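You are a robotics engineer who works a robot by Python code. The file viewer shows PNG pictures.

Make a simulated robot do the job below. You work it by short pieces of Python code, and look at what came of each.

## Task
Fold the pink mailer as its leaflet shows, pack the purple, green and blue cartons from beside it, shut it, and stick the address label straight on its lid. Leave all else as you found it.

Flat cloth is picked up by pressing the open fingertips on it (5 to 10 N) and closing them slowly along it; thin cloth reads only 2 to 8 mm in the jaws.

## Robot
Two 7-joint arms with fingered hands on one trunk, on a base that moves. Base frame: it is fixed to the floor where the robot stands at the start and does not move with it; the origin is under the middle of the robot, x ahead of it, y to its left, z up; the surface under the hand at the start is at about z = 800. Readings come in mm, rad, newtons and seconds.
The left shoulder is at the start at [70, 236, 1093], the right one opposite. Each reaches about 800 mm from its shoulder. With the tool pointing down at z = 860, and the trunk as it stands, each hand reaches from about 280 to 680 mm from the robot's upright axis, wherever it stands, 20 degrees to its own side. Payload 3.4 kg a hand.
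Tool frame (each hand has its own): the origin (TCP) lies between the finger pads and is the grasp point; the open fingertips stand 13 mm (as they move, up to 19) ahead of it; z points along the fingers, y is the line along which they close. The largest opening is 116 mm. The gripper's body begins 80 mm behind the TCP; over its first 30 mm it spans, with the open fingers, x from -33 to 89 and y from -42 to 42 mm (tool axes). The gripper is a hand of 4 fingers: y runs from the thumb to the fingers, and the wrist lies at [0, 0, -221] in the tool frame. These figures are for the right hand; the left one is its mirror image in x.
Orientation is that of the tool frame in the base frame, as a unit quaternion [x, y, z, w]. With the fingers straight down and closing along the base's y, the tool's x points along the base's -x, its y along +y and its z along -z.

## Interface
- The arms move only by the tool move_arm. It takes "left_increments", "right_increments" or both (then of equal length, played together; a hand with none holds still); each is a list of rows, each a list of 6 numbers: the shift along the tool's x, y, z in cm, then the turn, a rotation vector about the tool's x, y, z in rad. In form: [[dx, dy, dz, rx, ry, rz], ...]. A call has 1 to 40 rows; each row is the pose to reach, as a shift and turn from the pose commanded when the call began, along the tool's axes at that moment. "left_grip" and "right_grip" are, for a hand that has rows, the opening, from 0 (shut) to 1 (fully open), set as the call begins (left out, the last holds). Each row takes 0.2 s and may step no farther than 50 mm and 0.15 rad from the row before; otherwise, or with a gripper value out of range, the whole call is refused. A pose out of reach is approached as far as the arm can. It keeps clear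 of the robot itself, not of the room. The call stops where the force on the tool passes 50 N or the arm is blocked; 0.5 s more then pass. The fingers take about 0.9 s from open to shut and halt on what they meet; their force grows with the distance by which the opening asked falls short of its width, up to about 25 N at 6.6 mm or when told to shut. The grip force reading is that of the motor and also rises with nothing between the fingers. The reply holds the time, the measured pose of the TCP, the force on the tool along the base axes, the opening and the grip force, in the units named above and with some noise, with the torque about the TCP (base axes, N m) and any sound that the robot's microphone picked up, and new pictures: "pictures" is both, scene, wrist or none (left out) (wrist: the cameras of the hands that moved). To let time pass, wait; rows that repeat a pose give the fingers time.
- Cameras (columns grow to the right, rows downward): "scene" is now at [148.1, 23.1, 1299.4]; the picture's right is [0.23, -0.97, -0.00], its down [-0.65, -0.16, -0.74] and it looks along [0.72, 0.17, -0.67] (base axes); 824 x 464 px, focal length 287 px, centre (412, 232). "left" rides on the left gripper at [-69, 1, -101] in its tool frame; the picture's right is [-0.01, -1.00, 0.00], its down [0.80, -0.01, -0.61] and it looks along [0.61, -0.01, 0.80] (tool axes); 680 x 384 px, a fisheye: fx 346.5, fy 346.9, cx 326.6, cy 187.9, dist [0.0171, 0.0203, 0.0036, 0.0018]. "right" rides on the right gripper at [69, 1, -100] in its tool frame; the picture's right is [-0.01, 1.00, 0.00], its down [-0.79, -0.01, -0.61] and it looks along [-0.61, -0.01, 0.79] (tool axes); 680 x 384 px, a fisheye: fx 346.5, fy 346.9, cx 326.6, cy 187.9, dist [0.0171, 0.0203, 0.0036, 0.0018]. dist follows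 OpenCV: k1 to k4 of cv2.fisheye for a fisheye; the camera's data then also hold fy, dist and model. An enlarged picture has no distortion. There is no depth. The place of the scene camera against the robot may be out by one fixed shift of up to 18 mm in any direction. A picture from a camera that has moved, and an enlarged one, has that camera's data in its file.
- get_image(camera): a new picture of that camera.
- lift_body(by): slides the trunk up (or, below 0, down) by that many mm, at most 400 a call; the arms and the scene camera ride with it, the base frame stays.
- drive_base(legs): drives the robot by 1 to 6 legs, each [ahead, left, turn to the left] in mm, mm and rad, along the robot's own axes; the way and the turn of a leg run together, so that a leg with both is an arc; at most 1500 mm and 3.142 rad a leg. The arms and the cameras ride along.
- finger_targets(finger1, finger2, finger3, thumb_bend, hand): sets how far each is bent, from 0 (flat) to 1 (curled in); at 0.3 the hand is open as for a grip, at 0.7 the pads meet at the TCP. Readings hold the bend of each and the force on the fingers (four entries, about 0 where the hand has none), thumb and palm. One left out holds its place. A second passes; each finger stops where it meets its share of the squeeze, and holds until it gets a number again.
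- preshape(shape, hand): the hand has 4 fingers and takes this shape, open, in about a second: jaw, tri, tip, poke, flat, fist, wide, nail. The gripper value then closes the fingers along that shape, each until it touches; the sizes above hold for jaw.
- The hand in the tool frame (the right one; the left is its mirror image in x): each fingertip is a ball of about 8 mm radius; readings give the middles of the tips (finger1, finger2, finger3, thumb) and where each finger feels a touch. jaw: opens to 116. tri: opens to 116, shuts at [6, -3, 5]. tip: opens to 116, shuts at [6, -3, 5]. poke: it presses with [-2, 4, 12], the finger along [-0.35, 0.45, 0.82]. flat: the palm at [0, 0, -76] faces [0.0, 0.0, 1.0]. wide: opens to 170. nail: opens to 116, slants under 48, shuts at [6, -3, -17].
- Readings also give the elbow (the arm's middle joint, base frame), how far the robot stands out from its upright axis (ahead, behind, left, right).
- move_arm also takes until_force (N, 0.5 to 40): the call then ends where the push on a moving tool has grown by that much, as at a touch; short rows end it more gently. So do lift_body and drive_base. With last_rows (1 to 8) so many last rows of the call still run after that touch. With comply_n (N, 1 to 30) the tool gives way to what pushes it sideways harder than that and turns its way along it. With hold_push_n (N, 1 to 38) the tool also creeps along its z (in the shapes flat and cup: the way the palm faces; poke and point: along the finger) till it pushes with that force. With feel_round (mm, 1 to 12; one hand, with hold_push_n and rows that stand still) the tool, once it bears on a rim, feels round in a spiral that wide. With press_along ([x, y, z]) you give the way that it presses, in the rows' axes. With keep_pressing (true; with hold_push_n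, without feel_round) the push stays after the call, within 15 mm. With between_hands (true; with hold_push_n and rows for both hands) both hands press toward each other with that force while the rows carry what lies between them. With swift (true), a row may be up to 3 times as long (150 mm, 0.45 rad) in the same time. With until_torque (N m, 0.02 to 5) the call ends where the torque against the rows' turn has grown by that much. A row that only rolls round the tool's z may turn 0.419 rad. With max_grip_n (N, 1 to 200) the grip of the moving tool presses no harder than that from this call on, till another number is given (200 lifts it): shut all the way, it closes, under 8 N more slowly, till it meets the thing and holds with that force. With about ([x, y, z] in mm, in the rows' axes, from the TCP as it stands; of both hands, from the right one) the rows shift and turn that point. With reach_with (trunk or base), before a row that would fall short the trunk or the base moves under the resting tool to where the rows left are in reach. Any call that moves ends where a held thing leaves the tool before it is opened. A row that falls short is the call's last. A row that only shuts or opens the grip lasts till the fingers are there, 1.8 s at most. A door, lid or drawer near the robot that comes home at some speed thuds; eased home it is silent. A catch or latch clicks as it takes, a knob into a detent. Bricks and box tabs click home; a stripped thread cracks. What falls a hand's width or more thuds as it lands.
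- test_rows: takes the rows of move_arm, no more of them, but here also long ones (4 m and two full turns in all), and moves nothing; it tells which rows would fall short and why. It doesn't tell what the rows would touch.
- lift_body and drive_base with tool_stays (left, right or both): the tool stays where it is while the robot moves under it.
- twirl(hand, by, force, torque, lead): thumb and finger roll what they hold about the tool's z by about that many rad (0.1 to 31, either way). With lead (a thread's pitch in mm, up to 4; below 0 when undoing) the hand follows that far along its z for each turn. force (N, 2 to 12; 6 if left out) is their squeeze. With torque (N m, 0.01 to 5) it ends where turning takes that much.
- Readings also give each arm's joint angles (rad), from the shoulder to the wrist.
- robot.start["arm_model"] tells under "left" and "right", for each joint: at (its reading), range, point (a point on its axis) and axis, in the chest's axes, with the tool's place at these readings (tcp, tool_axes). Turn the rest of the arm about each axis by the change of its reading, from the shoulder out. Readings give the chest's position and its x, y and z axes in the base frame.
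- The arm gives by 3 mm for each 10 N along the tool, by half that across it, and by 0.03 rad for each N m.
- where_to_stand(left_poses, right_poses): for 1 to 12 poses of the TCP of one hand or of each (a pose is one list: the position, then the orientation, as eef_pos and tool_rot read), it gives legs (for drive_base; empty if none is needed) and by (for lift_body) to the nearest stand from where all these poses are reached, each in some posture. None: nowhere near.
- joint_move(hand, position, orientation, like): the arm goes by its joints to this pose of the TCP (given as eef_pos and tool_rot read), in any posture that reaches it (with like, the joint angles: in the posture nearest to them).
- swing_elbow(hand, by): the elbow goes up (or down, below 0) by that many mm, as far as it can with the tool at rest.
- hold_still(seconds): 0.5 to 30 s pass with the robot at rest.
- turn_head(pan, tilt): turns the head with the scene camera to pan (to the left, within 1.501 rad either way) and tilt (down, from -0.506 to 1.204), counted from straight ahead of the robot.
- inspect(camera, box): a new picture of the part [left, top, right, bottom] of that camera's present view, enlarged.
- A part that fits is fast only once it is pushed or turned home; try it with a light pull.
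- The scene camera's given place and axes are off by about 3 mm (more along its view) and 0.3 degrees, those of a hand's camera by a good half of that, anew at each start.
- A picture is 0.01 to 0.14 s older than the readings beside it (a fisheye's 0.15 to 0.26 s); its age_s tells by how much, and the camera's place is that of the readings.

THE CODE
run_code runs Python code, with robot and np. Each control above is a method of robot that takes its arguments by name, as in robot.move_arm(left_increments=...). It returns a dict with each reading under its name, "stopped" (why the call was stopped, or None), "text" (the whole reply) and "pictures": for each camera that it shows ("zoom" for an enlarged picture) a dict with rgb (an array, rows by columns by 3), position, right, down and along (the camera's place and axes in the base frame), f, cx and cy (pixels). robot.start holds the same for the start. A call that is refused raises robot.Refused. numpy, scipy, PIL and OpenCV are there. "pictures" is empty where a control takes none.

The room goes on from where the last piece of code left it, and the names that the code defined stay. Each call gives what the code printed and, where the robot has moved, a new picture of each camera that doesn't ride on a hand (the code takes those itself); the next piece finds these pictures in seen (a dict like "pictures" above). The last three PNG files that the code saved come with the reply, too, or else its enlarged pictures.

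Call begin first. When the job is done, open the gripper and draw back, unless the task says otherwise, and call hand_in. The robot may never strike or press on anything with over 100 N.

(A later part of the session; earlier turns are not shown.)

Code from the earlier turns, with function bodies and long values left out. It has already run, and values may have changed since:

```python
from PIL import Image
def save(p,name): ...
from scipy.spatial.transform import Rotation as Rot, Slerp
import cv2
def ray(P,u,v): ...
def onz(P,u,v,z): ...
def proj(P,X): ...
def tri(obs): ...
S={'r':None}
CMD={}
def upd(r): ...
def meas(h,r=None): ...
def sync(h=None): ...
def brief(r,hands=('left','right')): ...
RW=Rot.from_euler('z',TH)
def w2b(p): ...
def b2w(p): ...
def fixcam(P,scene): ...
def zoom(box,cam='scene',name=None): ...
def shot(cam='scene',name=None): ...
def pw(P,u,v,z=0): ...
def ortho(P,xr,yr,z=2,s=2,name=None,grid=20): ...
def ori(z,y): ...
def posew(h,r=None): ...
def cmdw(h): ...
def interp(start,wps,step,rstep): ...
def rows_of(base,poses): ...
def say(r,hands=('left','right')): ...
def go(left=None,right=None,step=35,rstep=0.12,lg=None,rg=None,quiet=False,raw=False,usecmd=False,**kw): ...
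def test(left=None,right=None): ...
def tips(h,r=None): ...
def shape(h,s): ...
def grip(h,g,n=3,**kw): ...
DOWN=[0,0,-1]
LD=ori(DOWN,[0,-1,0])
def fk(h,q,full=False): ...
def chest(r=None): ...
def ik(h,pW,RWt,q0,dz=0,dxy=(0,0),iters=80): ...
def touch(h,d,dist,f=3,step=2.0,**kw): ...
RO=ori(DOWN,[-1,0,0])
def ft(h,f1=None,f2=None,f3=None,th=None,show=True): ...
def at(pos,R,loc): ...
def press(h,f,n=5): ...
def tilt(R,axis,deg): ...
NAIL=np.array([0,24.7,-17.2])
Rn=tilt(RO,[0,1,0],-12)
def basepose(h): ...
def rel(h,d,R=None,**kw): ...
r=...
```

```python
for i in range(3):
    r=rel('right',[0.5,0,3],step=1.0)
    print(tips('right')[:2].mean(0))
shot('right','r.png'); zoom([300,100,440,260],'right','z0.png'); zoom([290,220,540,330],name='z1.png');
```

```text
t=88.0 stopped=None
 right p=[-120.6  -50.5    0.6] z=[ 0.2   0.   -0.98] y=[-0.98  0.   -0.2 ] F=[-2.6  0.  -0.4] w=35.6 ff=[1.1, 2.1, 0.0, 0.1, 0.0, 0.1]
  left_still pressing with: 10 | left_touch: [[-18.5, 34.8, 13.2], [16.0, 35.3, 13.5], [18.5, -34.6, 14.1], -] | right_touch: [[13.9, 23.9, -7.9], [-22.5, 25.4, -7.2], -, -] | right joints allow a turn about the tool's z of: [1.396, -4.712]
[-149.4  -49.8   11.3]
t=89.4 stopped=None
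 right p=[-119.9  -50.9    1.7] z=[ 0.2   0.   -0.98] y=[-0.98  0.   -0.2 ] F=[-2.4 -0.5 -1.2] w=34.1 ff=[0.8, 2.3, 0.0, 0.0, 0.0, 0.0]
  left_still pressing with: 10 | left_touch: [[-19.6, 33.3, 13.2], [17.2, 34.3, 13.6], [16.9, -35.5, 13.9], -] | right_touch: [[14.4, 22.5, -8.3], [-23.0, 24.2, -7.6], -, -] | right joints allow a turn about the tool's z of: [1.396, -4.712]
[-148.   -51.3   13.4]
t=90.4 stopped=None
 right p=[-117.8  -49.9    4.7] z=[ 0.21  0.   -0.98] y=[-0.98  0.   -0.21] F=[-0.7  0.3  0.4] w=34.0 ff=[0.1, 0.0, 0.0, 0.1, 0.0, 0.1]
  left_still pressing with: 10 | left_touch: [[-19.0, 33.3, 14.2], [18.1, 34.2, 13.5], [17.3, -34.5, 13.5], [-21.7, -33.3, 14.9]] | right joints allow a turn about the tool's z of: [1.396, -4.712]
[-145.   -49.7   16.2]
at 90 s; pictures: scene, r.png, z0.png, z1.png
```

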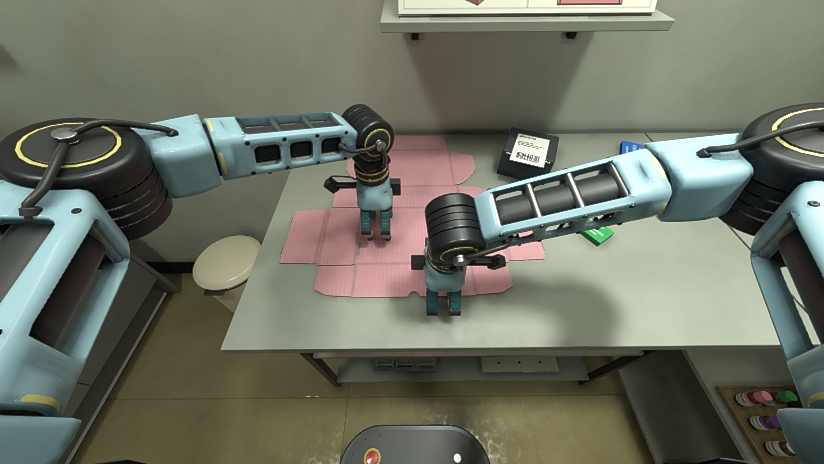

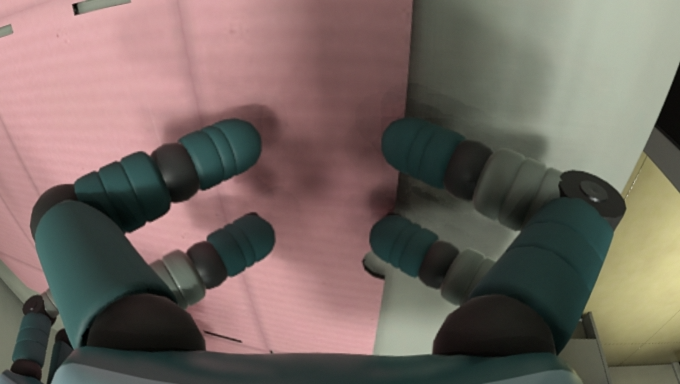

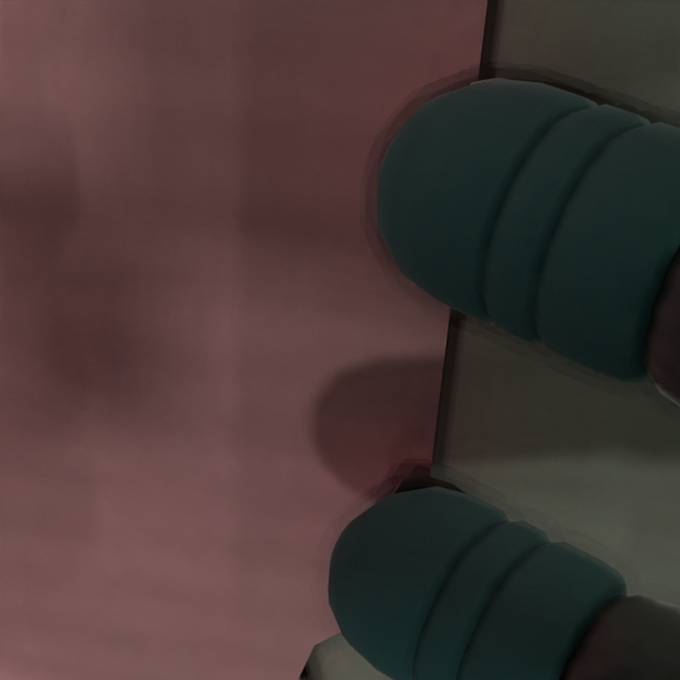

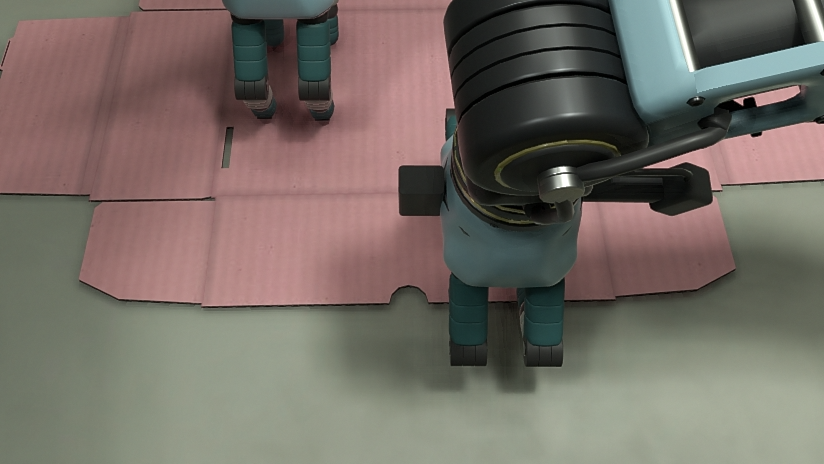

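```python
T=3.2
HX,HY,HE=76.1,117.5,114.7
# panels: name -> (parent, hinge point, outward dir, outline in flat coordinates)
PAN={}
PAN['base']=(None,None,None,[(-HX,-HY),(HX,-HY),(HX,HY),(-HX,HY)])
PAN['front']=('base',(-HX,0),(-1,0),[(-HX,-HE),(-148.9,-HE),(-148.9,-10.5),(-141,-7),(-138,0),(-141,7),(-148.9,10.5),(-148.9,HE),(-HX,HE)])
PAN['back']=('base',(HX,0),(1,0),[(HX,-HE),(148.9,-HE),(148.9,HE),(HX,HE)])
PAN['lid']=('back',(148.9,0),(1,0),[(148.9,-106.7),(296.6,-106.7),(296.6,106.7),(148.9,106.7)])
PAN['tuck']=('lid',(296.6,0),(1,0),[(296.6,-102),(343,-102),(357,-96),(363.3,-82),(363.3,82),(357,96),(343,102),(296.6,102)])
for n,s in(('L',1),('R',-1)):
    PAN['earF'+n]=('front',(0,s*HE),(0,s),[(-79,s*HE),(-79,s*183),(-82,s*186.4),(-131,s*186.4),(-144,s*162),(-147,s*HE)])
    PAN['earB'+n]=('back',(0,s*HE),(0,s),[(79,s*HE),(79,s*183),(82,s*186.4),(131,s*186.4),(144,s*162),(147,s*HE)])
    PAN['side'+n]=('base',(0,s*HY),(0,s),[(-77.5,s*HY),(-77.5,s*190.5),(77.5,s*190.5),(77.5,s*HY)])
    PAN['spine'+n]=('side'+n,(0,s*190.5),(0,s),[(-73.5,s*190.5),(-73.5,s*197.8),(73.5,s*197.8),(73.5,s*190.5)])
    PAN['inner'+n]=('spine'+n,(0,s*197.8),(0,s),[(-73.5,s*197.8),(-70.5,s*267.8),(-54,s*267.8),(-52,s*271),(-28,s*271),(-26,s*267.8),(26,s*267.8),(28,s*271),(52,s*271),(54,s*267.8),(70.5,s*267.8),(73.5,s*197.8)])
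    PAN['wing'+n]=('lid',(0,s*106.7),(0,s),[(151,s*106.7),(153,s*119),(163,s*134),(185,s*153),(213,s*170),(268,s*170),(290,s*106.7)])
BOX=dict(x=0.,y=0.,yaw=0.)
def xf(name,B=None):
    B=B or BOX
    par,hp,od,_=PAN[name]
    if par is None: return Rot.from_euler('z',B['yaw'],degrees=True).as_matrix(),np.array([B['x'],B['y'],0.])
    R,t=xf(par,B); ax=np.cross([od[0],od[1],0],[0,0,1.]); hp=np.array([hp[0],hp[1],T/2])
    Ri=Rot.from_rotvec(ax*np.radians(B.get(name,0.))).as_matrix()
    return R@Ri,R@(hp-Ri@hp)+t
def pp(name,x,y,z=T/2,B=None):
    R,t=xf(name,B); return R@np.array([x,y,z],float)+t
def bx(p,B=None): return pp('base',p[0],p[1],p[2],B)
def bR(R,B=None): return Rot.from_euler('z',(B or BOX)['yaw'],degrees=True)*R
def overlay(P,name,B=None,panels=None,z=T/2,extra=None):
    im=np.ascontiguousarray(P['rgb']).astype(np.uint8).copy()
    for n in (panels or PAN):
        o=np.array(PAN[n][3],float); o=np.vstack([o,o[:1]])
        o=np.vstack([np.linspace(o[i],o[i+1],5) for i in range(len(o)-1)])
        uv=proj(P,w2b([pp(n,a,b,z,B) for a,b in o]))
        cv2.polylines(im,[np.round(np.clip(uv,-5000,5000)*8).astype(np.int32)],False,(0,255,255),1,cv2.LINE_AA,3)
    if extra is not None:
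        for u,v in proj(P,w2b(extra)): cv2.circle(im,(int(u),int(v)),3,(255,255,0),-1)
    Image.fromarray(im).save(name)
from scipy.optimize import least_squares
def fit(obs,free,apply=True):
    def res(v):
        B=dict(BOX); B.update(zip(free,v))
        return np.concatenate([(proj(P,w2b(pp(n,*xy,B=B)))[0]-np.array(uv))*np.linalg.norm(w2b(pp(n,*xy,B=B))-P['position'])/P['f'] for P,n,xy,uv in obs])
    s=least_squares(res,[BOX.get(k,0.) for k in free]); out=dict(zip(free,[round(float(a),1) for a in s.x]))
    print(out,'res mm',s.fun)
    if apply: BOX.update(out)
rel('right',[-10,0,40],quiet=True)
go(right=([-130,-200,150],RO),quiet=True)
Z=zoom([270,128,560,305],name='z0.png'); overlay(Z,'o.png',z=T)
```

```text
at 93 s; pictures: scene, z0.png, o.png
```

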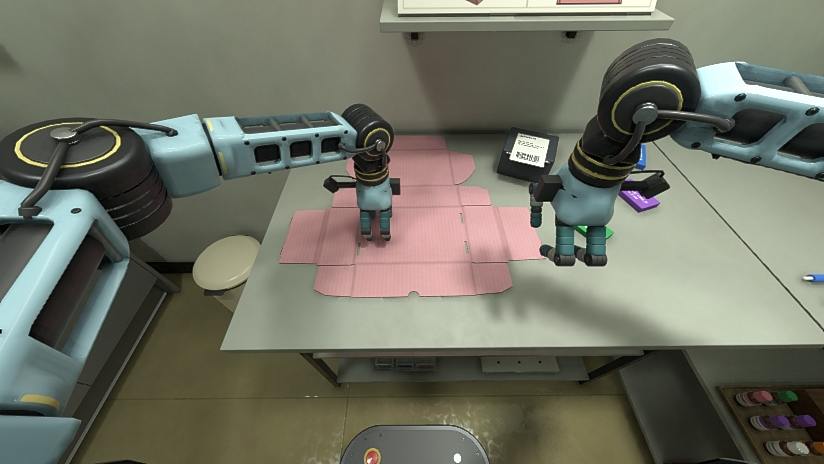

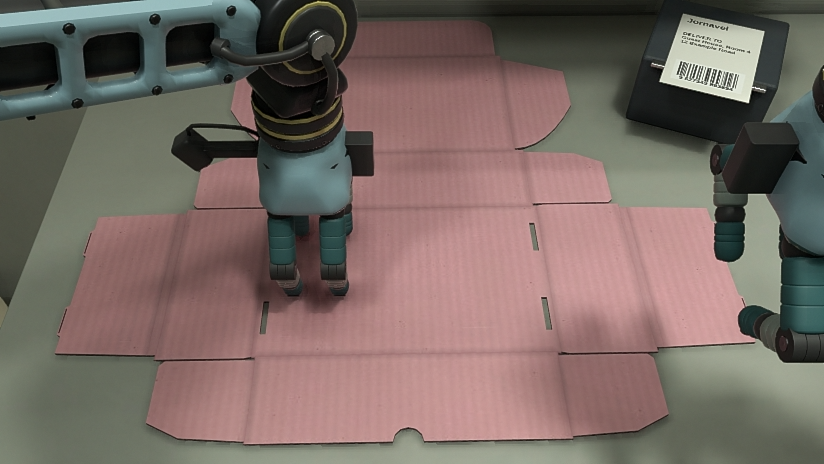

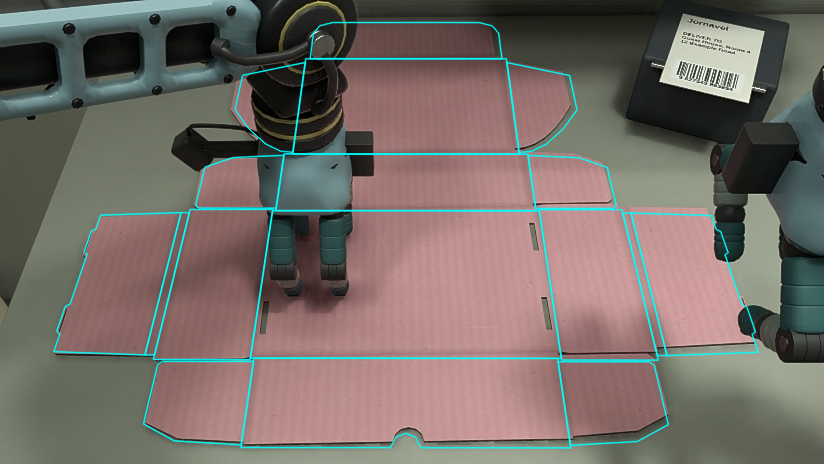

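```python
fit([(Z,'innerL',(-70.5,267.8,T),(55,353)),(Z,'innerR',(-70.5,-267.8,T),(754,342)),(Z,'front',(-148.9,HE,T),(244,442)),(Z,'front',(-148.9,-HE,T),(573,437)),(Z,'innerR',(70.5,-267.8,T),(706,208)),(Z,'innerL',(70.5,267.8,T),(98,217))],['x','y','yaw'])
sync('left')
rel('left',[0,0,20],quiet=True)
go(left=([15,45,35],RO),lg=0.8,quiet=True)
go(left=([15,45,23],RO),quiet=True)
touch('left',DOWN,12,f=3,step=1.5,quiet=True)
press('left',25)
Rn=bR(tilt(RO,[0,1,0],-8))
go(right=[at(bx([-162,-40,70]),Rn,NAIL),at(bx([-162,-40,17]),Rn,NAIL)],quiet=True)
touch('right',DOWN,15,f=1.5,step=1.0)
print(tips('right')[:2].mean(0),bx([-148.9,-40,0]))
r=rel('right',[16,0,0],step=1.0,until_force=9)
print(tips('right')[:2].mean(0))
```

```text
{'x': 4.3, 'y': 0.5, 'yaw': 1.2} res mm [-0.7 -0.6  1.1 -0.8  0.3  1.6 -0.4  1.1  0.1 -1.  -0.3 -1.4]
t=97.8 stopped=stopped in row 6 (left hand): the force on the tool changed by as much as was asked; the commanded pose now lies on the row's line, as far along as the tool got
 left p=[14.5 46.6 14.6] z=[-0. -0. -1.] y=[-1. -0.  0.] F=[-0.3 -0.2  2.1] w=92.9 ff=[0.5, 0.3, 0.4, 0.1, 0.6, 0.0]
  left_touch: [[-18.7, 54.6, 11.6], -, [19.0, -53.4, 12.2], [-20.0, -56.2, 11.9]] | left joints allow a turn about the tool's z of: [3.84, -2.269] | stopped in row 6 (left hand): the force on the tool changed by as much as was asked; the commanded pose now lies on the row's line, as far along as the tool got
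t=98.9 stopped=None
 left p=[14.5 46.5 14.1] z=[ 0.  0. -1.] y=[-1. -0. -0.] F=[ 1.7  1.  24.9] w=92.2 ff=[8.8, 4.7, 5.5, 0.0, 6.4, 0.0]
  left_mean force: [1.06, 0.92, 17.45] | left_still pressing with: 25 | left_touch: [[-18.1, 59.8, 12.2], [17.7, 60.3, 12.3], [18.4, -59.5, 11.7], [-19.5, -60.1, 11.7]] | right_mean force: [-0.09, 0.13, -0.21] | left joints allow a turn about the tool's z of: [3.84, -2.269]
t=104.4 stopped=stopped in row 10 (right hand): the force on the tool changed by as much as was asked; the commanded pose now lies on the row's line, as far along as the tool got
 right p=[-128.3  -44.7   -4. ] z=[ 0.14  0.   -0.99] y=[-0.99 -0.02 -0.14] F=[-0.   0.3  0.4] w=34.0 ff=[0.0, 0.1, 0.1, 0.0, 0.0, 0.0]
  left_still pressing with: 25 | left_touch: [[-19.1, 60.0, 12.6], [18.0, 59.6, 11.8], [18.4, -59.8, 12.3], [-19.0, -59.8, 12.3]] | right joints allow a turn about the tool's z of: [1.396, -4.538] | stopped in row 10 (right hand): the force on the tool changed by as much as was asked; the commanded pose now lies on the row's line, as far along as the tool got
[-155.3  -45.3    9.8] [-143.7  -42.6    0. ]
t=108.0 stopped=stopped in row 15 (right hand): the force on the tool changed by as much as was asked; the commanded pose now lies on the row's line, as far along as the tool got
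 right p=[-119.8  -43.    -1.9] z=[ 0.13  0.   -0.99] y=[-0.99 -0.02 -0.13] F=[-3.6  0.9  1.2] w=34.9 ff=[2.2, 1.9, 0.1, 0.1, 0.1, 0.0]
  left_still pressing with: 25 | left_touch: [[-18.9, 60.3, 12.0], [17.8, 60.1, 12.9], [17.6, -59.6, 11.7], [-18.9, -59.6, 11.3]] | right_touch: [[19.1, 23.9, -8.3], [-18.1, 24.3, -7.6], -, -] | right joints allow a turn about the tool's z of: [1.396, -4.538] | stopped in row 15 (right hand): the force on the tool changed by as much as was asked; the commanded pose now lies on the row's line, as far along as the tool got
[-147.9  -43.6   11.8]
at 108 s; pictures: scene
```

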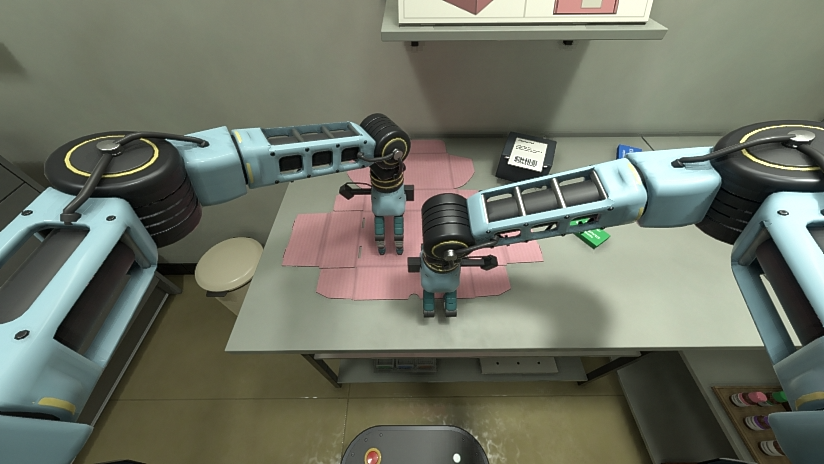

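```python
def F(h): return RW.inv().apply(S['r'][h+'_wrist_force'])
def st(h,idx=(0,1)):
    r=S['r']; print(' tip',tips(h)[list(idx)].mean(0),'F',F(h),'ff',r[h+'_finger forces'][:4],'touch',r.get(h+'_touch'),'cmd',cmdw(h)[0], r['stopped'] or '')
rel('right',[0,0,-1.2],quiet=True); st('right')
rel('right',[2,0,0],quiet=True,step=1); st('right')
for i in range(8):
    fx=-F('right')[0]
    dx=np.clip((8-fx)*0.3,-1,1.5)
    rel('right',[dx,0,2 if i>0 else 0],quiet=True,step=1); st('right')
    if -F('right')[0]<0.8: break
shot('right','r.png'); zoom([290,220,540,330],name='z1.png');
```

```text
tip [-146.4  -43.7    9.5] F [-4.5 -0.   3.3] ff [3.5, 2.9, 0.0, 0.0] touch [[18.9, 23.4, -9.2], [-18.5, 22.7, -9.7], None, None] cmd [-119.8  -43.    -3.1] 
 tip [-146.3  -43.7    9.5] F [-7.7  0.8  4.4] ff [5.5, 4.2, 0.0, 0.0] touch [[19.3, 23.7, -9.0], [-18.2, 23.1, -8.8], None, None] cmd [-117.8  -43.    -3.1] 
 tip [-145.8  -43.6   10. ] F [-5.7 -0.5  5.8] ff [5.3, 4.2, 0.0, 0.0] touch [[18.7, 24.0, -9.0], [-18.3, 23.8, -9.4], None, None] cmd [-117.8  -43.    -3.1] 
 tip [-147.2  -44.5    9.6] F [-7.3  0.1  3. ] ff [5.0, 3.9, 0.0, 0.0] touch [[18.4, 24.4, -8.5], [-17.7, 24.9, -8.1], None, None] cmd [-117.1  -43.    -1.1] 
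 tip [-146.8  -44.6    9.6] F [-8.8 -2.2  0.6] ff [5.7, 5.0, 0.0, 0.0] touch [[18.5, 25.1, -8.7], [-17.2, 24.7, -8.0], None, None] cmd [-116.9  -43.     0.9] 
 tip [-146.5  -44.7   13.3] F [-10.   -1.2  -0.9] ff [5.0, 5.4, 0.0, 0.0] touch [[19.1, 24.6, -8.9], [-19.7, 24.3, -8.7], None, None] cmd [-117.1  -43.     2.9] 
 tip [-145.6  -44.7   15.8] F [-8.1 -1.6 -1.1] ff [5.5, 3.8, 0.1, 0.0] touch [[17.8, 22.7, -9.4], [-19.7, 23.1, -9.1], None, None] cmd [-117.7  -43.     4.9] 
 tip [-145.5  -45.1   16.4] F [-8.1 -0.  -1. ] ff [3.8, 4.1, 0.1, 0.0] touch [[17.1, 23.1, -8.0], [-19.7, 23.2, -8.0], None, None] cmd [-117.7  -43.     6.9] 
 tip [-145.5  -44.3   20.6] F [-6.7 -1.6 -1.5] ff [3.6, 3.9, 0.0, 0.0] touch [[18.1, 23.1, -7.9], [-18.8, 24.0, -8.2], None, None] cmd [-117.7  -43.     8.9] 
 tip [-144.3  -43.7   21.4] F [-8.3 -2.5 -0.9] ff [2.6, 5.0, 0.0, 0.1] touch [[19.0, 24.7, -8.0], [-19.0, 24.0, -7.4], None, None] cmd [-117.4  -43.    10.9]
at 118 s; pictures: scene, r.png, z1.png
```

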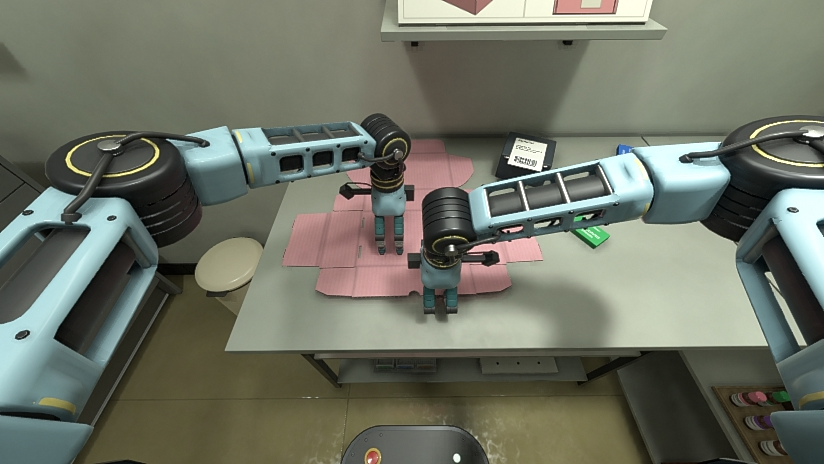

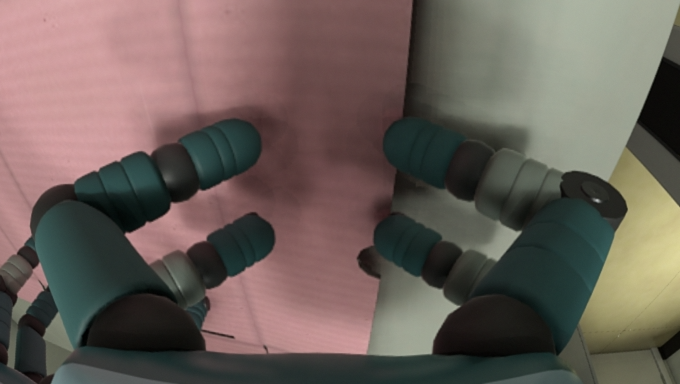

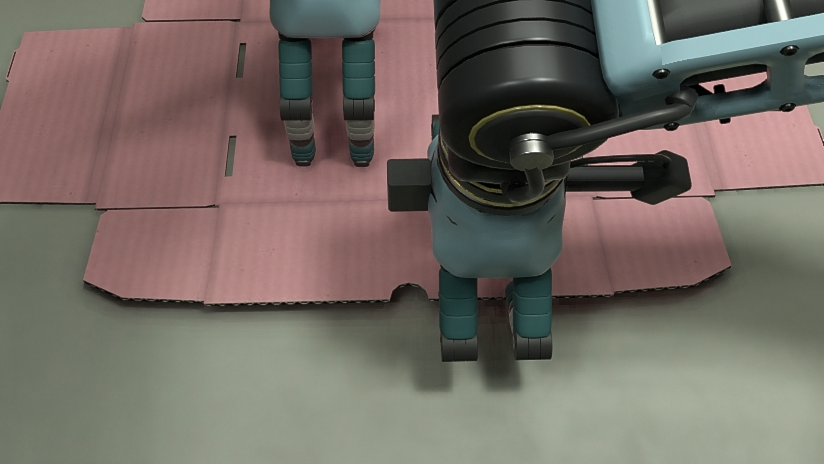

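```python
def arc_edge(h,out,Rad,th0,th1,dth=4,fr=7,idx=(0,1)):
    out=np.array(out,float); up=np.array([0,0,1.]); th=th0
    while th<th1:
        t0=np.radians(th); t1=np.radians(th+dth)
        e0=out*np.cos(t0)+up*np.sin(t0); e1=out*np.cos(t1)+up*np.sin(t1)
        f=F(h)@e0; tn=-out*np.sin(t0)+up*np.cos(t0)
        dr=-np.clip((fr-f)*0.2,-1,1.2)
        rel(h,Rad*(e1-e0)+dr*e1,quiet=True,step=2.0); th+=dth
        print('th %.0f fr %.1f ft %.1f'%(th,F(h)@e1,F(h)@tn),tips(h)[list(idx)].mean(0),S['r'].get(h+'_touch'))
        if np.linalg.norm(F(h))<1.2 and sum(S['r'][h+'_finger forces'][:4])<0.6: print('lost'); break
    return th
outF=bR(Rot.identity()).apply([-1,0,0])
arc_edge('right',outF,71,9.5,50)
shot('right','r.png'); zoom([290,220,540,330],name='z1.png');
```

```text
th 14 fr -0.1 ft -0.6 [-141.2  -43.7   26.9] None
th 18 fr -0.4 ft -0.0 [-139.4  -44.8   31.4] None
lost
at 120 s; pictures: scene, r.png, z1.png
```

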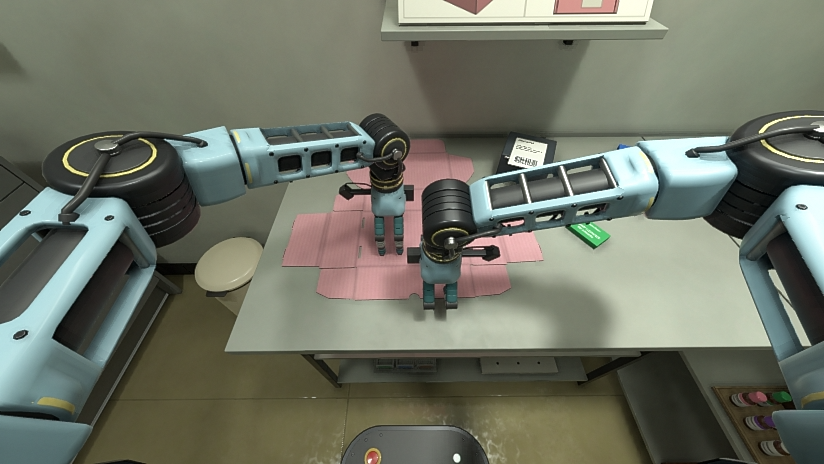

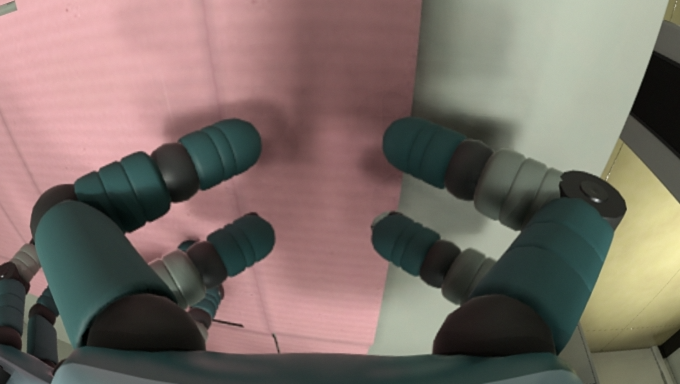

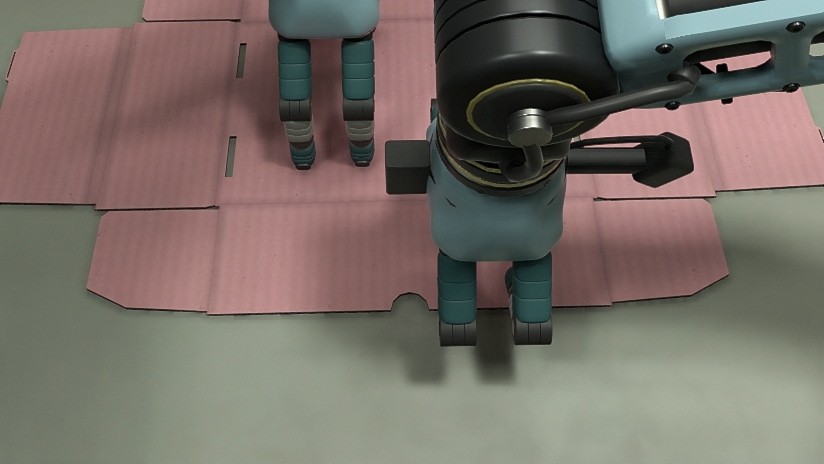

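```python
go(right=[(cmdw('right')[0]+[-10,0,50],None),([-130,-250,170],RO)],quiet=True)
P=shot()
for u,v in [(226,351),(500,349),(800,346),(306,137)]: print(pw(P,u,v))
sync('left'); rel('left',[0,0,15],quiet=True)
shape('left','wide')
print(S['r']['left_fingertips'])
go(left=([0,0,40],bR(LD)),quiet=True)
go(left=([0,0,5],bR(LD)),quiet=True,step=15)
touch('left',DOWN,20,f=3,step=1.5)
r=rel('left',[0,0,-1.5]); 
r=rel('left',[-25,0,0],step=4)
Z=zoom([270,128,560,305]); overlay(Z,'o.png',z=T)
```

```text
[-238.3  312.9    0. ]
[-234.4 -147.7    0. ]
[-228.7 -656.7    0. ]
[385.2 323.2   0. ]
[[-19.2, 93.1, -12.0], [18.4, 92.4, -12.3], [18.7, -92.1, -12.8], [-19.3, -93.9, -13.3]]
t=129.6 stopped=stopped in row 4 (left hand): the force on the tool changed by as much as was asked; the commanded pose now lies on the row's line, as far along as the tool got
 left p=[-0.5 -0.7 -2.7] z=[-0.  0. -1.] y=[ 0.02 -1.   -0.  ] F=[0.2 0.3 0.3] w=170.2 ff=[0.1, 0.1, 0.0, 0.1, 0.0, 0.1]
  left joints allow a turn about the tool's z of: [5.585, -0.349] | stopped in row 4 (left hand): the force on the tool changed by as much as was asked; the commanded pose now lies on the row's line, as far along as the tool got
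t=130.1 stopped=None
 left p=[-0.7  0.1 -3.9] z=[ 0.  0. -1.] y=[ 0.02 -1.    0.  ] F=[-0.7  0.   2. ] w=170.2 ff=[0.4, 0.5, 0.4, 0.0, 0.5, 0.0]
  left_touch: [[-19.4, 94.4, -5.8], [19.5, 95.4, -7.4], -, [-19.2, -94.1, -6.4]] | left joints allow a turn about the tool's z of: [5.585, -0.349]
t=132.0 stopped=None
 left p=[-24.9   0.   -3. ] z=[-0.  0. -1.] y=[ 0.02 -1.   -0.  ] F=[1.2 0.1 2.2] w=170.2 ff=[0.4, 0.5, 0.7, 0.0, 0.5, 0.1]
  left_touch: [[-19.0, 95.7, -7.0], [18.6, 94.8, -7.3], [18.1, -95.2, -7.3], [-18.1, -95.3, -7.1]] | left joints allow a turn about the tool's z of: [5.76, -0.175]
at 132 s; pictures: scene, o.png
```

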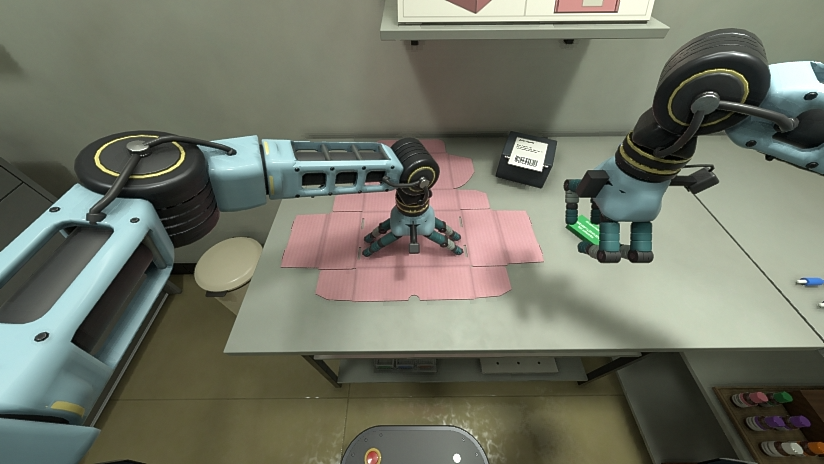

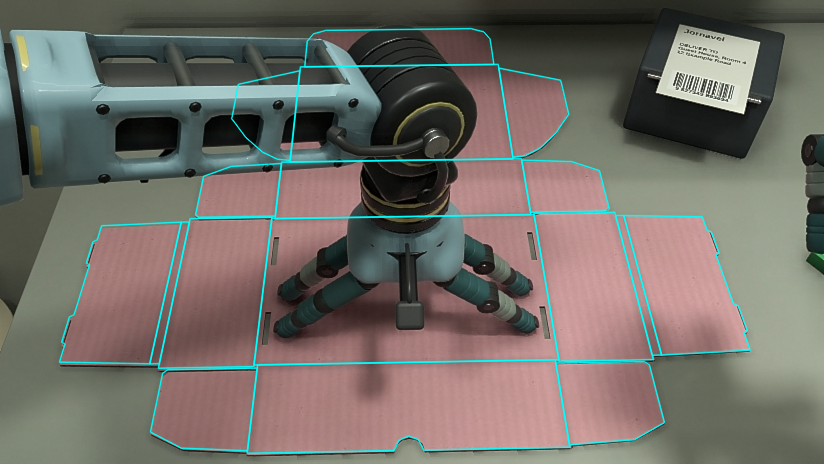

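```python
for i in range(4):
    if F('left')[2]>8: break
    rel('left',[0,0,-2],quiet=True)
print(F('left'))
r=rel('left',[-20,0,0],step=4)
Z=zoom([270,128,560,305]); overlay(Z,'o.png',z=T)
```

```text
[ 0.7 -1.2  9.8]
t=134.6 stopped=None
 left p=[-45.    2.3  -4.4] z=[-0.    0.01 -1.  ] y=[ 0.02 -1.   -0.01] F=[1.6 0.8 7.8] w=167.7 ff=[0.3, 1.7, 0.1, 0.0, 5.1, 0.2]
  left_touch: [[-18.9, 95.2, -6.4], [19.0, 94.6, -6.4], -, [-18.6, -92.1, -6.5]] | left joints allow a turn about the tool's z of: [5.76, -0.175]
at 135 s; pictures: scene, o.png
```

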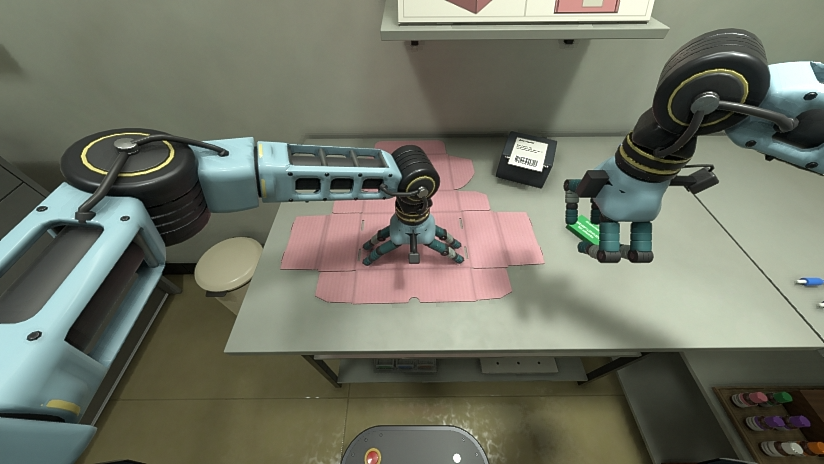

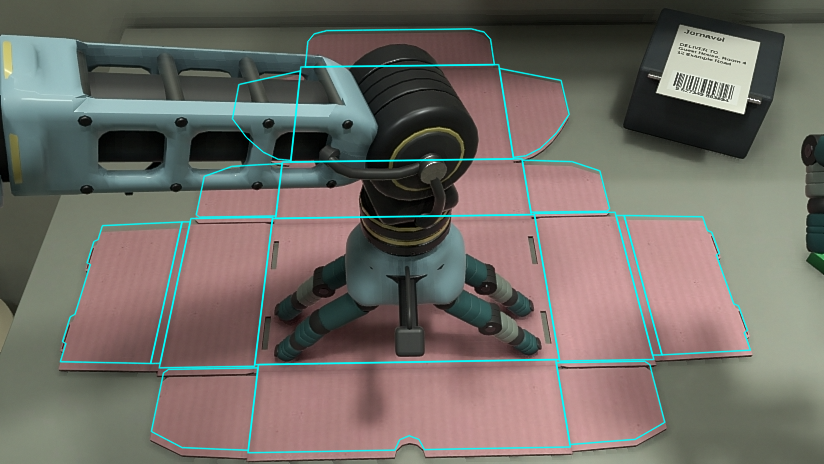

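```python
BOX['x']=0.3
rel('left',[0,0,50],quiet=True)
shape('left','jaw'); shape('right','jaw')
go(left=([60,235,90],RO),right=([60,-235,90],RO),lg=0.05,rg=0.05,quiet=True)
go(left=([100,235,30],RO),right=([100,-235,30],RO))
touch('left',DOWN,22,f=2.5,step=1.5); touch('right',DOWN,22,f=2.5,step=1.5)
print(tips('left'),tips('right'))
shot('right','r.png');shot('left','l.png');
```

```text
t=142.5 stopped=None
 left p=[ 99.4 234.6  28.9] z=[-0.01  0.   -1.  ] y=[-1.    0.    0.01] F=[-0.1  0.3  0.4] w=6.5 ff=[0.1, 0.0, 0.0, 0.0, 0.0, 0.1]
 right p=[  98.5 -236.6   30. ] z=[-0. -0. -1.] y=[-1.  0.  0.] F=[-0.1  0.4  0.9] w=6.4 ff=[0.0, 0.0, 0.0, 0.0, 0.0, 0.1]
  left joints allow a turn about the tool's z of: [3.316, -2.618] | right joints allow a turn about the tool's z of: [2.618, -3.316]
t=145.7 stopped=stopped in row 14 (left hand): the force on the tool changed by as much as was asked; the commanded pose now lies on the row's line, as far along as the tool got
 left p=[101.1 235.1  13.7] z=[-0.  0. -1.] y=[-1.  0.  0.] F=[0.2 0.4 0.4] w=6.6 ff=[0.0, 0.1, 0.0, 0.0, 0.1, 0.0]
  left joints allow a turn about the tool's z of: [3.316, -2.618] | stopped in row 14 (left hand): the force on the tool changed by as much as was asked; the commanded pose now lies on the row's line, as far along as the tool got
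t=149.0 stopped=stopped in row 14 (right hand): the force on the tool changed by as much as was asked; the commanded pose now lies on the row's line, as far along as the tool got
 right p=[  97.4 -236.9   13.4] z=[-0. -0. -1.] y=[-1.  0.  0.] F=[-0.   0.5  1. ] w=6.8 ff=[0.0, 0.2, 0.1, 0.0, 0.0, 0.0]
  right joints allow a turn about the tool's z of: [2.618, -3.316] | stopped in row 14 (right hand): the force on the tool changed by as much as was asked; the commanded pose now lies on the row's line, as far along as the tool got
[[ 90.3 254.5  10.2]
 [ 91.1 216.6   8.6]
 [111.9 216.2   9.7]
 [111.7 254.6   9.6]] [[  85.8 -255.7    8.1]
 [  85.8 -217.6    7.2]
 [ 108.3 -217.1    9.3]
 [ 108.3 -255.5    8.9]]
at 149 s; pictures: scene, r.png, l.png
```

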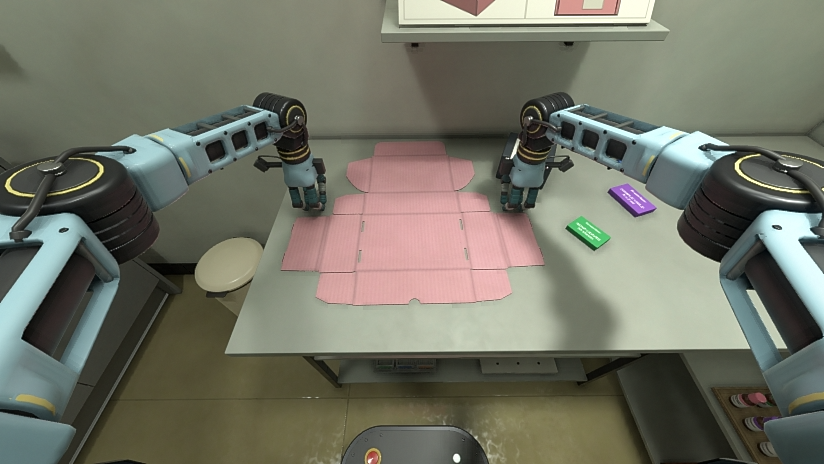

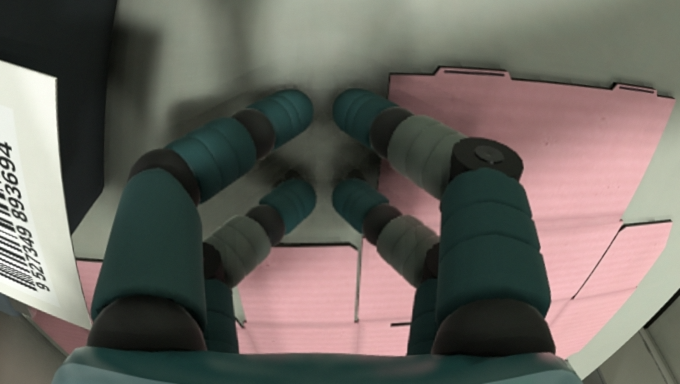

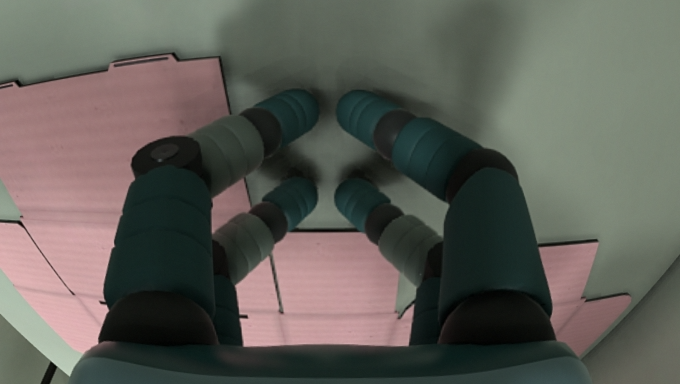

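```python
go(left=([-36,235,14],RO),right=([-36,-236,14],RO),step=8)
go(left=([-30,235,50],RO),right=([-30,-236,50],RO),quiet=True)
go(left=([-100,290,160],RO),right=([-100,-290,160],RO),quiet=True)
r=upd(robot.drive_base(legs=[[-110,0,0]])); sync(); say(r); print(b2w(r['chest position']))
BOX.update(x=-125,yaw=0)
Z=zoom([270,128,560,305],name='z0.png'); overlay(Z,'o.png',z=T)
```

```text
t=153.0 stopped=None
 left p=[-37.9 237.3  15.8] z=[ 0. -0. -1.] y=[-1. -0. -0.] F=[ 0.9 -0.2  0.5] w=6.5 ff=[0.0, 0.5, 0.1, 0.1, 0.0, 0.0]
 right p=[ -36.2 -235.8   15.6] z=[ 0. -0. -1.] y=[-1. -0. -0.] F=[ 0.2  0.3 -0.1] w=6.7 ff=[0.1, 0.1, 0.0, 0.0, 0.1, 0.1]
  left_touch: [-, [22.9, 12.9, 13.1], -, -] | left joints allow a turn about the tool's z of: [3.84, -2.094] | right joints allow a turn about the tool's z of: [2.094, -3.84]
t=156.9 stopped=None
 left p=[-211.3  289.7  161. ] z=[ 0.  0. -1.] y=[-1. -0. -0.] F=[-0.2  0.1  1. ] w=6.0 ff=[0.0, 0.0, 0.0, 0.1, 0.1, 0.0]
 right p=[-211.9 -290.2  158.3] z=[ 0. -0. -1.] y=[-1. -0. -0.] F=[-1.1 -0.4 -0.1] w=6.6 ff=[0.0, 0.0, 0.0, 0.1, 0.0, 0.0]
[-621.8   -4.6  315.8]
at 157 s; pictures: scene, z0.png, o.png
```

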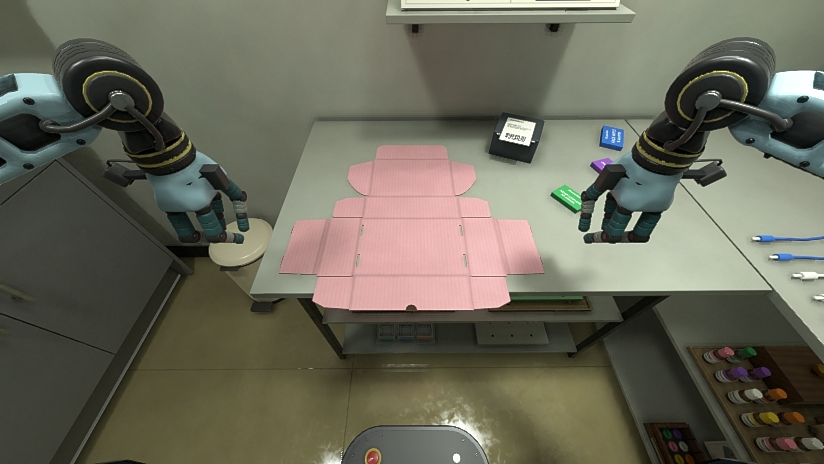

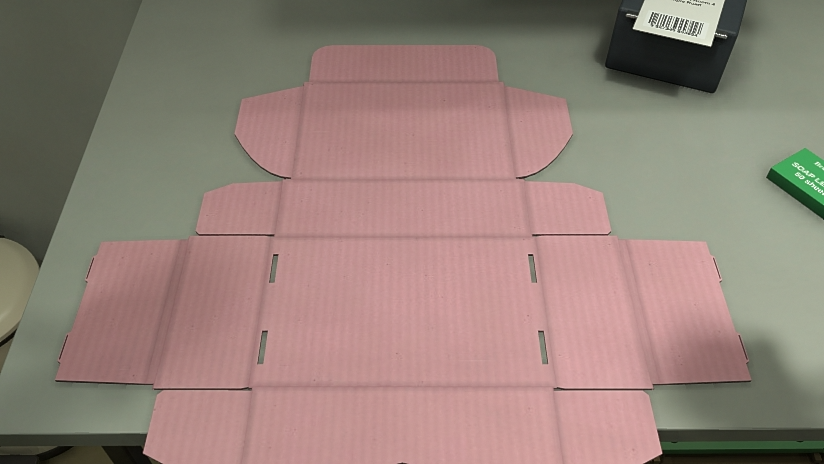

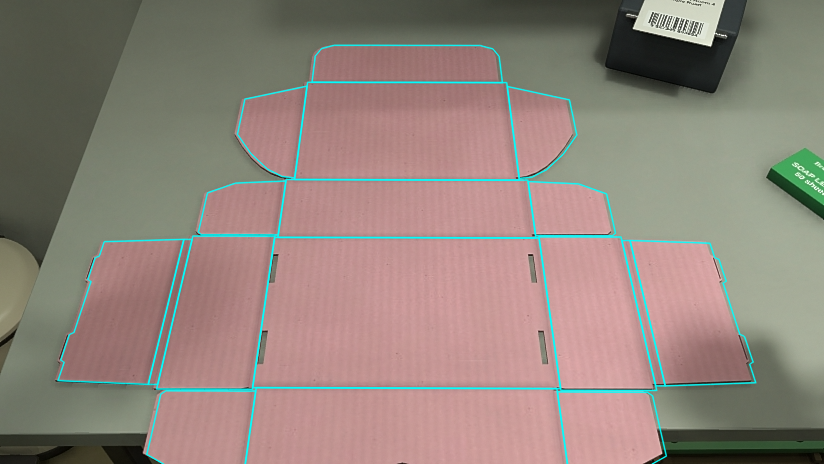

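```python
fit([(Z,'innerL',(-70.5,267.8,T),(55,380)),(Z,'innerR',(-70.5,-267.8,T),(751,380)),(Z,'innerR',(70.5,-267.8,T),(707,242)),(Z,'innerL',(70.5,267.8,T),(101,242))],['x','y','yaw'])
def hold(h,p,R,f,g=None,zclear=None):
    p=np.array(p,float)
    a={('lg' if h=='left' else 'rg'):g}
    pc=cmdw(h)[0]; zc=zclear or max(pc[2],p[2]+40)
    go(**{h:[([pc[0],pc[1],zc],None),([p[0],p[1],zc],R),(p+[0,0,12],R)]},quiet=True,**a)
    r=go(**{h:(p-[0,0,8],R)},step=1.5,until_force=3,quiet=True)
    return press(h,f)
shape('right','nail'); grip('right',0.3,n=6)
for i in range(4): r=ft('right',f3=0,th=0,show=(i==3))
hold('left',bx([35,68,17]),bR(RO),22,g=0.4)
Rn=bR(tilt(RO,[0,1,0],-20))
w=[at(bx([-170,-45,90]),Rn,NAIL),at(bx([-170,-45,-13]),Rn,NAIL),at(bx([-138,-45,-13]),Rn,NAIL)]
test(right=w)
```

```text
{'x': -124.3, 'y': 2.7, 'yaw': 0.2} res mm [-0.2  0.3  0.9  0.5 -0.7 -0.5 -0.1 -0.7]
{'finger3': 0.0, 'thumb_bend': 0.0} [[19.4, 25.3, -16.7], [-18.6, 24.9, -16.6], [-18.9, -89.2, -8.6], [19.2, -91.3, -10.5]] [0.61, 0.62, 0.04, 0.0] fingers
t=172.3 stopped=stopped in row 11 (left hand): the force on the tool changed by as much as was asked; the commanded pose now lies on the row's line, as far along as the tool got
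 left p=[-89.1  71.7  16.1] z=[ 0. -0. -1.] y=[-1.  0.  0.] F=[ 1.  -0.6  2.1] w=47.2 ff=[0.0, 0.5, 1.2, 0.1, 0.0, 0.0]
  left_touch: [-, [18.1, 33.6, 13.7], [16.9, -33.8, 14.2], -] | left joints allow a turn about the tool's z of: [3.84, -1.92] | stopped in row 11 (left hand): the force on the tool changed by as much as was asked; the commanded pose now lies on the row's line, as far along as the tool got
t=173.9 stopped=None
 left p=[-89.3  71.6  15.8] z=[ 0.  0. -1.] y=[-1. -0. -0.] F=[ 0.3  2.  23.6] w=46.9 ff=[6.6, 7.6, 1.4, 0.1, 7.5, 0.0]
  left_mean force: [-0.01, 1.52, 18.27] | left_still pressing with: 22 | left_touch: [[-17.7, 34.2, 13.3], [20.6, 33.6, 12.5], [20.5, -34.4, 13.1], [-16.4, -33.4, 13.6]] | right_mean force: [0.08, -0.16, 0.03] | left joints allow a turn about the tool's z of: [3.84, -2.094]
every row is in reach
right fingertips at the last pose, as now bent (base frame): [[378.0, 16.0, 787.0], [366.0, 53.0, 787.0], [472.0, 87.0, 821.0], [484.0, 51.0, 821.0]]
at 174 s; pictures: scene
```

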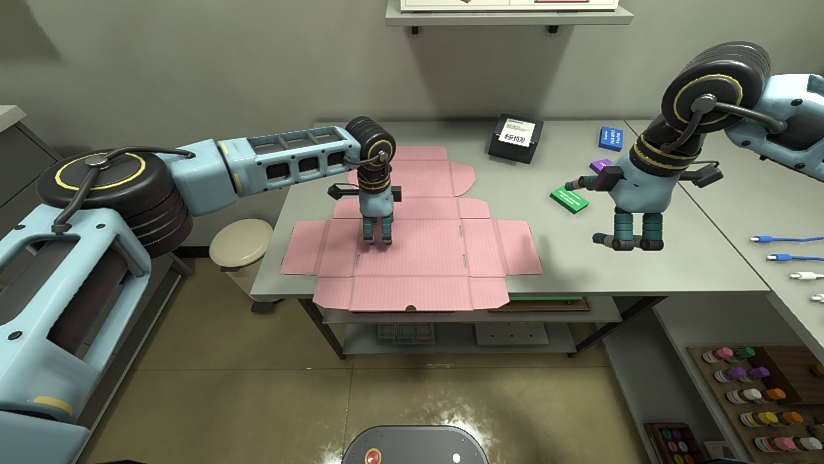

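```python
def onpanel(name,ang,x,y,off):
    B=dict(BOX); B[name]=ang
    return pp(name,x,y,T/2+off,B)
go(right=w[:1],quiet=True); go(right=w[1:],step=12)
for a in (0,10,20,30,40,50,60):
    go(right=at(onpanel('front',a,-138,-45,-10),Rn,NAIL),step=6,quiet=True); print(a,end=''); st('right')
shot('right','r.png'); zoom([290,220,540,330],name='z1.png');
```

```text
t=179.7 stopped=None
 right p=[-231.1  -43.   -19.8] z=[ 0.34  0.   -0.94] y=[-0.94 -0.   -0.34] F=[-1.1  0.1  0.1] w=102.9 ff=[0.4, 0.7, 0.0, 0.0, 0.0, 0.0]
  left_still pressing with: 22 | left_touch: [[-18.8, 33.7, 13.5], [17.9, 33.7, 13.2], [17.9, -34.2, 13.4], [-18.8, -33.7, 13.6]] | right_touch: [[18.9, 31.8, -33.3], [-18.4, 30.7, -33.2], -, -] | right joints allow a turn about the tool's z of: [1.92, -5.236]
0 tip [-262.2  -42.1   -9.2] F [ 0.5 -0.6 -0.5] ff [0.3, 0.7, 0.0, 0.0] touch [[18.5, 31.0, -32.3], [-19.4, 30.6, -31.8], None, None] cmd [-233.   -42.7  -16.1] 
10 tip [-263.5  -41.7   -0.1] F [-1.2 -0.2 -1.8] ff [1.0, 1.5, 0.1, 0.1] touch [[18.9, 30.3, -30.1], [-18.8, 29.8, -30.0], None, None] cmd [-233.8  -42.7   -5.2] 
20 tip [-261.3  -42.7   13. ] F [ 1.   1.1 -4.1] ff [2.1, 2.1, 0.1, 0.0] touch [[19.3, 29.7, -28.0], [-19.3, 28.5, -27.0], None, None] cmd [-232.7  -42.7    5.7] 
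30 tip [-259.6  -42.3   23.7] F [ 0.1 -0.4 -5.9] ff [2.3, 2.4, 0.1, 0.0] touch [[18.8, 24.1, -21.7], [-18.7, 23.7, -22.5], None, None] cmd [-229.8  -42.7   16.2] 
40 tip [-255.4  -43.2   32.9] F [-1.4 -0.6 -4.7] ff [2.4, 2.6, 0.0, 0.0] touch [[19.3, 21.1, -18.7], [-18.8, 21.6, -18.1], None, None] cmd [-225.   -42.7   26. ] 
50 tip [-248.7  -43.    42.7] F [-2.2 -0.2 -5.4] ff [2.4, 2.5, 0.0, 0.1] touch [[18.2, 21.6, -18.3], [-19.1, 21.3, -18.2], None, None] cmd [-218.6  -42.6   34.9] 
60 tip [-241.   -43.5   49.7] F [-2.6 -1.  -5. ] ff [1.9, 2.4, 0.0, 0.0] touch [[18.8, 20.9, -16.8], [-19.3, 21.7, -16.9], None, None] cmd [-210.8  -42.6   42.5]
at 186 s; pictures: scene, r.png, z1.png
```

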